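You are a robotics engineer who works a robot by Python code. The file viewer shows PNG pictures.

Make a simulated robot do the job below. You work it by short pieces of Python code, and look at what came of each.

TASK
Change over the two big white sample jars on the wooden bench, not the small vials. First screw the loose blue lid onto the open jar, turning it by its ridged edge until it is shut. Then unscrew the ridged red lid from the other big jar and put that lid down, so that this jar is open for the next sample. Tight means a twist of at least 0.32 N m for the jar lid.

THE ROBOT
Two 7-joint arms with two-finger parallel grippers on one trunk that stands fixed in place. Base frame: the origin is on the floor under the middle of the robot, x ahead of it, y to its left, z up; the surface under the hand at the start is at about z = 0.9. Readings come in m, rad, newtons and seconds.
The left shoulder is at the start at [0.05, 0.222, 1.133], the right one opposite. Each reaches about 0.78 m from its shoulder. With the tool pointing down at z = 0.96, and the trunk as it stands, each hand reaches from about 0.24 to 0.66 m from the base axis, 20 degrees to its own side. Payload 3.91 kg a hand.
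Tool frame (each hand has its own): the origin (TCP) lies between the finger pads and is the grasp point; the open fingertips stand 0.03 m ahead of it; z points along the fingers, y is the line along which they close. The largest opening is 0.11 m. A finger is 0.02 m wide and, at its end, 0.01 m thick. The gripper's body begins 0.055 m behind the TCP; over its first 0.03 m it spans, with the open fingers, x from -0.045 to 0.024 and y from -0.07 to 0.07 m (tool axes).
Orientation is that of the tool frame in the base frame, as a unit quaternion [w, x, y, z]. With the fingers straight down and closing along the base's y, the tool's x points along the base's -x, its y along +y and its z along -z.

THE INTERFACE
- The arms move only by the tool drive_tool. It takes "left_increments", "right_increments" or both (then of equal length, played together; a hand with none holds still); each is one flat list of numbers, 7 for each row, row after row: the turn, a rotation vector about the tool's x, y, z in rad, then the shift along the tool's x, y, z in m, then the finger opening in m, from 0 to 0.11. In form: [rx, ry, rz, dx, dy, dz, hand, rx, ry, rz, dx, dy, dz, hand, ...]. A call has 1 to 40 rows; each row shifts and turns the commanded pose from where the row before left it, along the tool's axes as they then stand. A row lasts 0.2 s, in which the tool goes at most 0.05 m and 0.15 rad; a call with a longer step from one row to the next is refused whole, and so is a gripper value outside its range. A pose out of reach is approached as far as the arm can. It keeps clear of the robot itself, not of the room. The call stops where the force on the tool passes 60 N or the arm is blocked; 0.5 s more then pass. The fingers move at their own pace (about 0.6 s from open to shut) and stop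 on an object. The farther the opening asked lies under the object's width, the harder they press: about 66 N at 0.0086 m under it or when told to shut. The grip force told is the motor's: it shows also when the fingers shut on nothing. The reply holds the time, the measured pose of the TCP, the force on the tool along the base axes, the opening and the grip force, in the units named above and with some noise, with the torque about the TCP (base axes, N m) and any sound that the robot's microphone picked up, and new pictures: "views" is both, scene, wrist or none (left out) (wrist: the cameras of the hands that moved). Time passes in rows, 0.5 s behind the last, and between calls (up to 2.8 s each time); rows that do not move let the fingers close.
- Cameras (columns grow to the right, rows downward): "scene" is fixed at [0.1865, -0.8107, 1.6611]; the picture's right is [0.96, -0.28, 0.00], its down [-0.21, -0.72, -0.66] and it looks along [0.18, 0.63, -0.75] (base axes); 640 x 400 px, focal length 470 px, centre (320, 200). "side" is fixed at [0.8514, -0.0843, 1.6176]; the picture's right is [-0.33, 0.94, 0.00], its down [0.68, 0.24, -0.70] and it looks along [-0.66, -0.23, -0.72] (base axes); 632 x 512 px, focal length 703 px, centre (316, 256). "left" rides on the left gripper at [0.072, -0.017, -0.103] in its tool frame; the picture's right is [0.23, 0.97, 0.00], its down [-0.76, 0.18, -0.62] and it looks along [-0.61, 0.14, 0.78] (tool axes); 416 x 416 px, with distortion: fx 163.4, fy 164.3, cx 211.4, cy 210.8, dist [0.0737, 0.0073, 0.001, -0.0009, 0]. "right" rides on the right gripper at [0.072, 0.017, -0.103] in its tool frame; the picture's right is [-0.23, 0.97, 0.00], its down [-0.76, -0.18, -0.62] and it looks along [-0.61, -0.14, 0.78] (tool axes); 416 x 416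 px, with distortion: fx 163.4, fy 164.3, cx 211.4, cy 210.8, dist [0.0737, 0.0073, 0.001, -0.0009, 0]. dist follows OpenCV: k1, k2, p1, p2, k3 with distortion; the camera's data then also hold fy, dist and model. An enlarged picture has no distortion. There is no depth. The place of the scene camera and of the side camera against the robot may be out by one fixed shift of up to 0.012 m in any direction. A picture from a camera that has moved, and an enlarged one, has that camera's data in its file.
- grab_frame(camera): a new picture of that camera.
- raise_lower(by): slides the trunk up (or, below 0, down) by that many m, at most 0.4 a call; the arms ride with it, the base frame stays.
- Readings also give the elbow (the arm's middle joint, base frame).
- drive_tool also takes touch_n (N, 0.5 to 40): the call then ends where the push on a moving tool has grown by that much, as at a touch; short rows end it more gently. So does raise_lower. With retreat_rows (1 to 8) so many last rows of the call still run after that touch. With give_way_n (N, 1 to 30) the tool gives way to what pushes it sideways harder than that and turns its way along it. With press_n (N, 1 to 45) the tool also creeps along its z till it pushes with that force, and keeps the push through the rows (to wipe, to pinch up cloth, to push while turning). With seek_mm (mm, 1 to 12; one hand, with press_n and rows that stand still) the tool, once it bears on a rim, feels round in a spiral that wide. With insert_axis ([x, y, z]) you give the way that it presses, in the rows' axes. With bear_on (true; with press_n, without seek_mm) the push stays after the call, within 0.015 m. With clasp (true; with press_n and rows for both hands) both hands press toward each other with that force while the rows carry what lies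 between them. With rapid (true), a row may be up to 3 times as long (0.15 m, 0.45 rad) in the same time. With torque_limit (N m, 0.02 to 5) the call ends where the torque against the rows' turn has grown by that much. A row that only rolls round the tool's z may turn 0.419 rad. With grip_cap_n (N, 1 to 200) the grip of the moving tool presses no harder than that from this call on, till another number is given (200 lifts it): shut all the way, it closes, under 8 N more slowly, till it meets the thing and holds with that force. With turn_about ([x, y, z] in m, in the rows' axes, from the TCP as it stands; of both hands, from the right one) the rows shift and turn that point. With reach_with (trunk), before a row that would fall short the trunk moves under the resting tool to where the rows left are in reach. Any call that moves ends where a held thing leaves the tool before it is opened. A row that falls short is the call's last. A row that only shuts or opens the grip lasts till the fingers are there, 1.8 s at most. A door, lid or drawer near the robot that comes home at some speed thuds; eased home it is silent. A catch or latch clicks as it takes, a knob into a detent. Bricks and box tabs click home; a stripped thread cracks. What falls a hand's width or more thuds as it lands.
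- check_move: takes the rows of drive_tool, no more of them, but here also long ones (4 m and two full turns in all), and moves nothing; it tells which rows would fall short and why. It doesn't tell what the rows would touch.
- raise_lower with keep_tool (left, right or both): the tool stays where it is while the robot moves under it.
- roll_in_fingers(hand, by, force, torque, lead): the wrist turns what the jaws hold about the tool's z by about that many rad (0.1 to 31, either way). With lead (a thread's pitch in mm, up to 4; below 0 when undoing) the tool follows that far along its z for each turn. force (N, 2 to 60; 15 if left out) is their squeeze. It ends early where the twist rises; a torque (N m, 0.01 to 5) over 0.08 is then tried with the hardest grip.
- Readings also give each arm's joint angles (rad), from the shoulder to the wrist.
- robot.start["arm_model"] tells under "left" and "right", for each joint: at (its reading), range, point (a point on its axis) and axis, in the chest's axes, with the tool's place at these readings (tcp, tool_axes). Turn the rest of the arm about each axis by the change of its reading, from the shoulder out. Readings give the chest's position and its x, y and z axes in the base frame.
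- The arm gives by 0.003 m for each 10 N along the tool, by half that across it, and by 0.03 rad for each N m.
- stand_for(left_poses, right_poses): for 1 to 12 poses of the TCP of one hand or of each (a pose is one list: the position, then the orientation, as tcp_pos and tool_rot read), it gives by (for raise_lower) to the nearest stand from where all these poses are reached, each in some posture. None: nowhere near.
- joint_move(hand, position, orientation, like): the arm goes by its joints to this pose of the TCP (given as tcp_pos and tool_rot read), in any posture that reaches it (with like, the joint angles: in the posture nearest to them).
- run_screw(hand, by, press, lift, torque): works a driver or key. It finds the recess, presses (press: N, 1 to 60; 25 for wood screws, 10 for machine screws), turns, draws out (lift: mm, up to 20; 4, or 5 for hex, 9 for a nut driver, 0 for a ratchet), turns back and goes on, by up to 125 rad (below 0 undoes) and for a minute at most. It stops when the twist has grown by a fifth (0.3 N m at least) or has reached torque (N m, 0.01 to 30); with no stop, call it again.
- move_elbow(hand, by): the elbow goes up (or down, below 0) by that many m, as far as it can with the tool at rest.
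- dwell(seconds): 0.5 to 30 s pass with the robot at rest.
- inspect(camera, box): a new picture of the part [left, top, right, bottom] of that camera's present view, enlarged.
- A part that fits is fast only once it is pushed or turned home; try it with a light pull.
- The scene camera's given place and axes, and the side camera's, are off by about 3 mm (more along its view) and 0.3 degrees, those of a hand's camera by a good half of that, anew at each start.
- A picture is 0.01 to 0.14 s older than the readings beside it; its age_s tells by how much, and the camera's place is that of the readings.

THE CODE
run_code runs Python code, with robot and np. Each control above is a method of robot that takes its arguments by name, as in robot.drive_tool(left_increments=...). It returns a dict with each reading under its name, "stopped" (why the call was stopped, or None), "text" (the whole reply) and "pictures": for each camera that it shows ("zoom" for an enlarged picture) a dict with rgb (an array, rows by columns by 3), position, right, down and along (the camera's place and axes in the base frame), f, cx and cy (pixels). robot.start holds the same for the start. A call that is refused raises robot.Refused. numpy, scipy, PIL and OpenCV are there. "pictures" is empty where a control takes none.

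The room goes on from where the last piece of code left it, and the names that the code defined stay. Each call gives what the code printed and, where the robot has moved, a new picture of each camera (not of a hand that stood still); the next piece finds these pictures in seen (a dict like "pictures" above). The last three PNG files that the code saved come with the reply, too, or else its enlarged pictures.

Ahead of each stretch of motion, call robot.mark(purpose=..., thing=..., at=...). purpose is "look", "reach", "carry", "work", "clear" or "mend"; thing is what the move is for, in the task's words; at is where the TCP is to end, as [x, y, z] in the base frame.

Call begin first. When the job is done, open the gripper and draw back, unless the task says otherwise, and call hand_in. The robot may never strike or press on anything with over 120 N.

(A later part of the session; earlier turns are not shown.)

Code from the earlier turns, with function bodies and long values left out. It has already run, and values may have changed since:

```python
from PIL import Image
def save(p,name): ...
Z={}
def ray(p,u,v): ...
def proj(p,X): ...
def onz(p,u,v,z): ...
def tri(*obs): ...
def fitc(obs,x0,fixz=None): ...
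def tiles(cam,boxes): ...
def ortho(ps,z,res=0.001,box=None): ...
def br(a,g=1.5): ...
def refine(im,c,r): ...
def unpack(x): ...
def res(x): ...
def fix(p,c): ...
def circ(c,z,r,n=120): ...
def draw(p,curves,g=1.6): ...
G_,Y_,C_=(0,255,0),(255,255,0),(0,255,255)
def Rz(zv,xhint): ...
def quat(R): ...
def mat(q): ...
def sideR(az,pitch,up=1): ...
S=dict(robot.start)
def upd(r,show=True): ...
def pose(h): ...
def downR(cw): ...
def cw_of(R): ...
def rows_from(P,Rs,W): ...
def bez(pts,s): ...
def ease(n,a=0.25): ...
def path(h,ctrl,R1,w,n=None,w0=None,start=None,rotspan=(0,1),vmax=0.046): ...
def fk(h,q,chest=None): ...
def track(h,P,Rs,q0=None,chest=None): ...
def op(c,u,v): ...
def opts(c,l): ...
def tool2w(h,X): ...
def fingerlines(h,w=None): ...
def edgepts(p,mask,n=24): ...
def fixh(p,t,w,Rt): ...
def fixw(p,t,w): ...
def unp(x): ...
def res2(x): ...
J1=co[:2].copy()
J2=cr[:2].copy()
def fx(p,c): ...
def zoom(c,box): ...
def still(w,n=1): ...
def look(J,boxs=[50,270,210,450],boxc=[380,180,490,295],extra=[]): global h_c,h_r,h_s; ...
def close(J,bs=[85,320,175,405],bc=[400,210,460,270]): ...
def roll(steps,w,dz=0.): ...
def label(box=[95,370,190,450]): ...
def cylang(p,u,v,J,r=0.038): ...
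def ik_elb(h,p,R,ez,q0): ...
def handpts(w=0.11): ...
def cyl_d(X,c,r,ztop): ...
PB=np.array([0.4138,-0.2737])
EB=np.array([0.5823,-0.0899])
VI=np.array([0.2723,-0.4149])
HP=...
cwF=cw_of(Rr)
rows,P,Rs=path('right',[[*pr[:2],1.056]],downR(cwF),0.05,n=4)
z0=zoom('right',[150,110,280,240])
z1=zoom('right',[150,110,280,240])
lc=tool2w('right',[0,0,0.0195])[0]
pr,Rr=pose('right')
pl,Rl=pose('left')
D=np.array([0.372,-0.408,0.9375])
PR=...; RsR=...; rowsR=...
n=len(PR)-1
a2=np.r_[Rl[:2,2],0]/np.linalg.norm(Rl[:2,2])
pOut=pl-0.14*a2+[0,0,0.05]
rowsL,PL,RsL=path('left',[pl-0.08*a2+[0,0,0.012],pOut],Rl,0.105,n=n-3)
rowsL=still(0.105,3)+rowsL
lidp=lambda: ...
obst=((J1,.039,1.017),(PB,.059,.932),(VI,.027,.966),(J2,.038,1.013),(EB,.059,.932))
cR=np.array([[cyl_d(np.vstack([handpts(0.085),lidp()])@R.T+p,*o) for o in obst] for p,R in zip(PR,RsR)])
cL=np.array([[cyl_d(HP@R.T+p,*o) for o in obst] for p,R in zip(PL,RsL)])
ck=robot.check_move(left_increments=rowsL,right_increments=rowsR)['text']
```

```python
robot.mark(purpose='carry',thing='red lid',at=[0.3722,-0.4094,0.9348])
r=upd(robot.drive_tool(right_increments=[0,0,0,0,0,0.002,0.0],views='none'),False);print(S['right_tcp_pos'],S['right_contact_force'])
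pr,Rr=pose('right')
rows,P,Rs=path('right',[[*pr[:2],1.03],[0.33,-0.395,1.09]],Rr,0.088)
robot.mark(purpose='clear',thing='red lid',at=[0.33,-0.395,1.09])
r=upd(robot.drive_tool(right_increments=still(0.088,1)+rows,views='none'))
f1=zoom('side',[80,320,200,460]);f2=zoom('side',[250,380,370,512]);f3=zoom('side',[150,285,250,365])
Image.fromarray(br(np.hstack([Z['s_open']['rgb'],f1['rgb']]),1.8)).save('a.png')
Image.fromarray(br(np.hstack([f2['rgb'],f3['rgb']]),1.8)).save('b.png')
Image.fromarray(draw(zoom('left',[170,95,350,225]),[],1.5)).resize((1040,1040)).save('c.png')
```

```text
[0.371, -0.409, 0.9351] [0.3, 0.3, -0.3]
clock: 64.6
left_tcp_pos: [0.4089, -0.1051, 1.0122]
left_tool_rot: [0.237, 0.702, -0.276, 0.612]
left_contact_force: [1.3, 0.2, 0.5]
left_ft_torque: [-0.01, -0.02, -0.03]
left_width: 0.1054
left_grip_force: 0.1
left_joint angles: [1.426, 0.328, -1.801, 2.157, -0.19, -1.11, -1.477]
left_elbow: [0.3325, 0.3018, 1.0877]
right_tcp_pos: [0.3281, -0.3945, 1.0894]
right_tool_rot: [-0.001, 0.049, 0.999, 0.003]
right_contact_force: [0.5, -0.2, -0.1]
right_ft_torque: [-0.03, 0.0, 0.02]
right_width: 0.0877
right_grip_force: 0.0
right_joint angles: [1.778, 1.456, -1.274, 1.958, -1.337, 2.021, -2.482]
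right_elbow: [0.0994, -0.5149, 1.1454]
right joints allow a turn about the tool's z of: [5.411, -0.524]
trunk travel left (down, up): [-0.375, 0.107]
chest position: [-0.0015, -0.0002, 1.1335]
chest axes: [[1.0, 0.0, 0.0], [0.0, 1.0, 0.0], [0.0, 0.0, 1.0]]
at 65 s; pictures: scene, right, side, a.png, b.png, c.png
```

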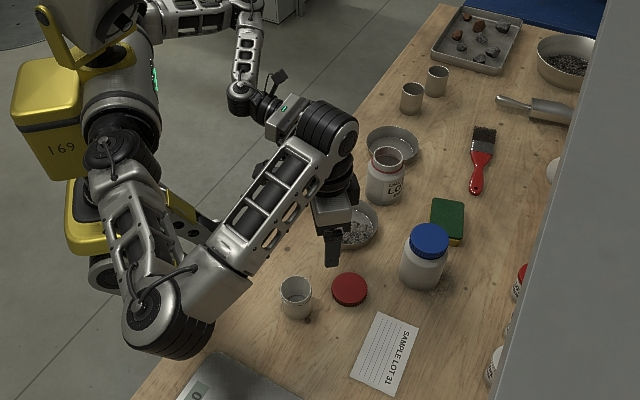

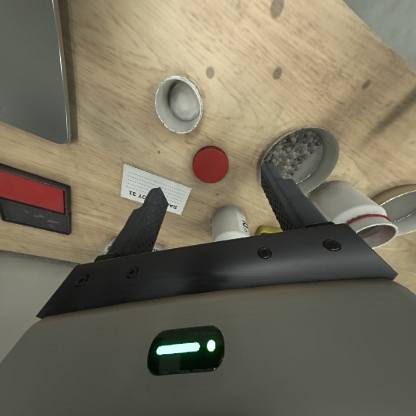

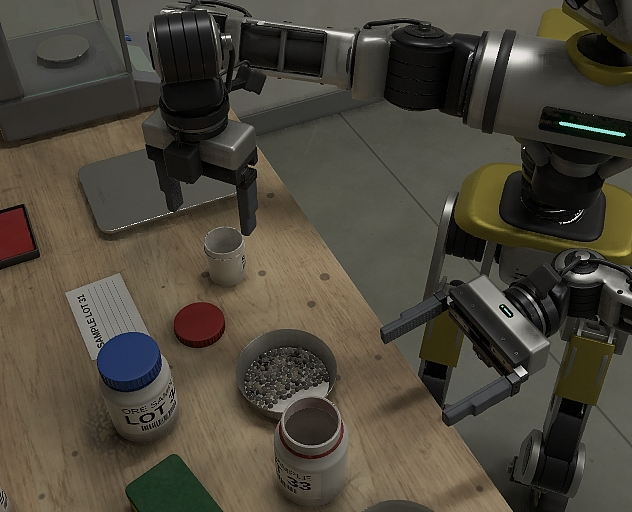

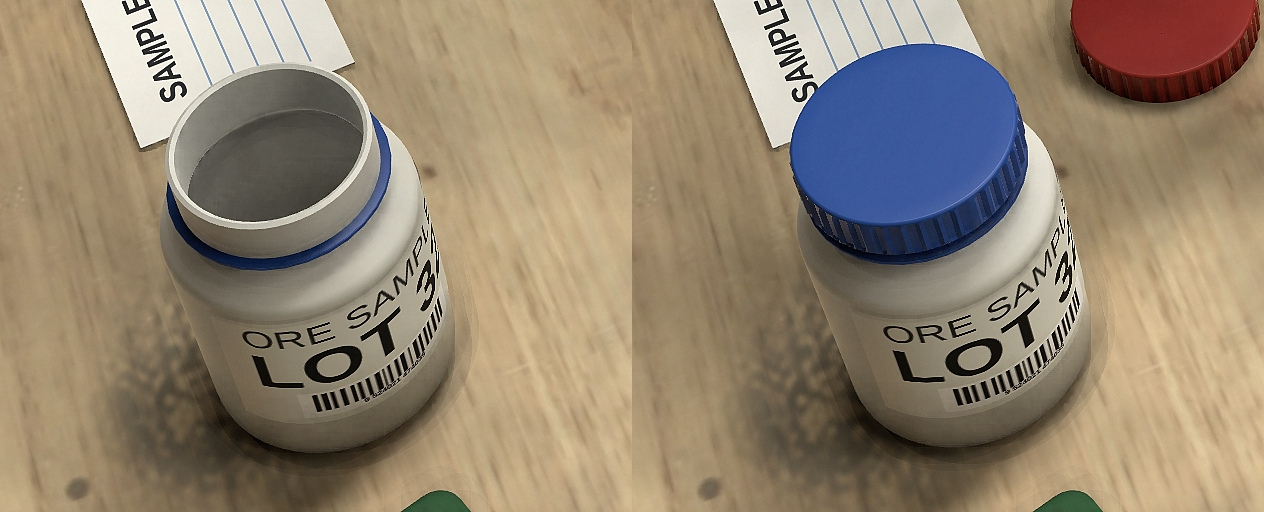

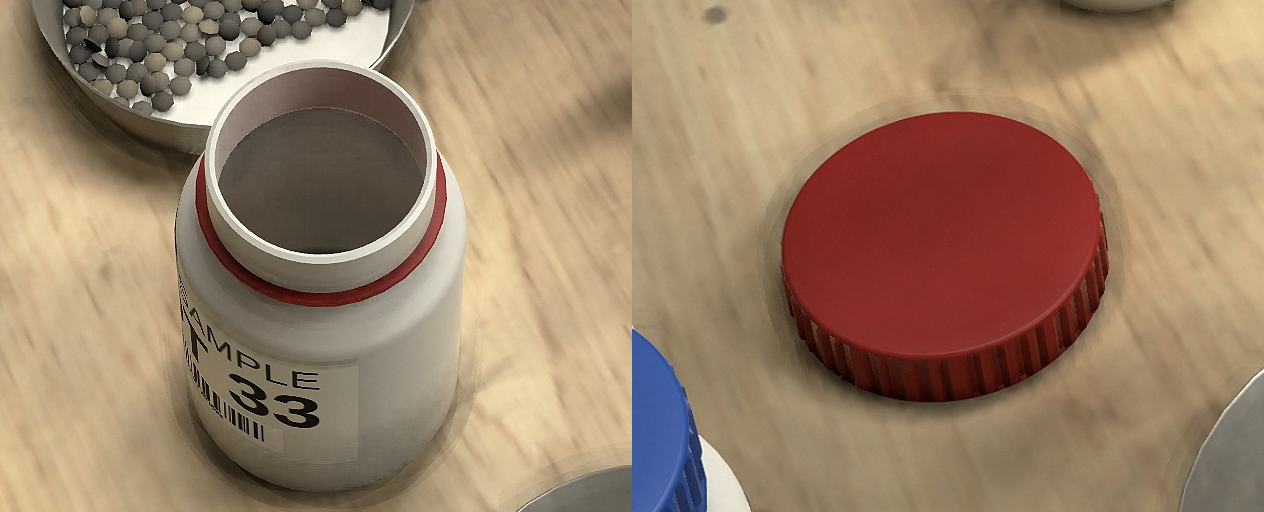

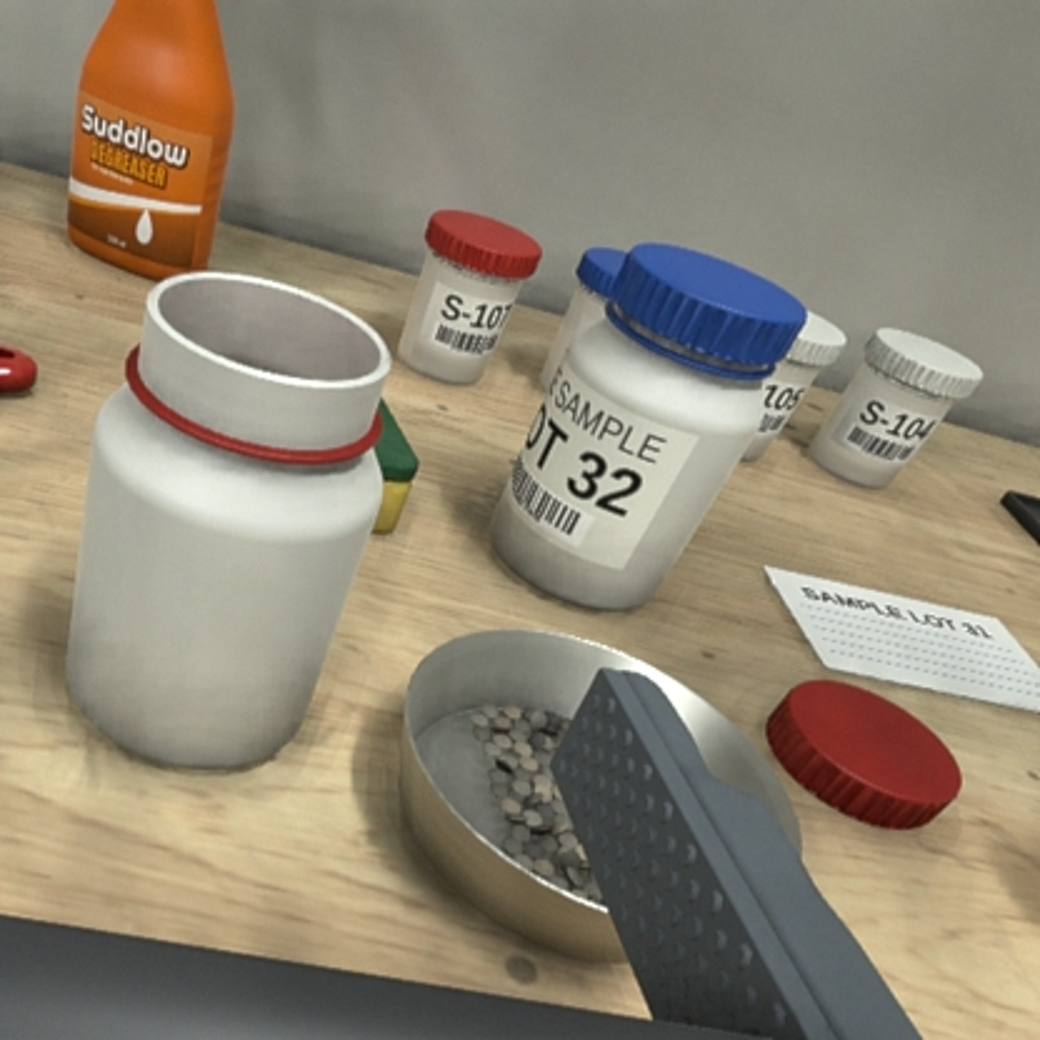

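Request:
hand_in()

```text
Handed in.
```

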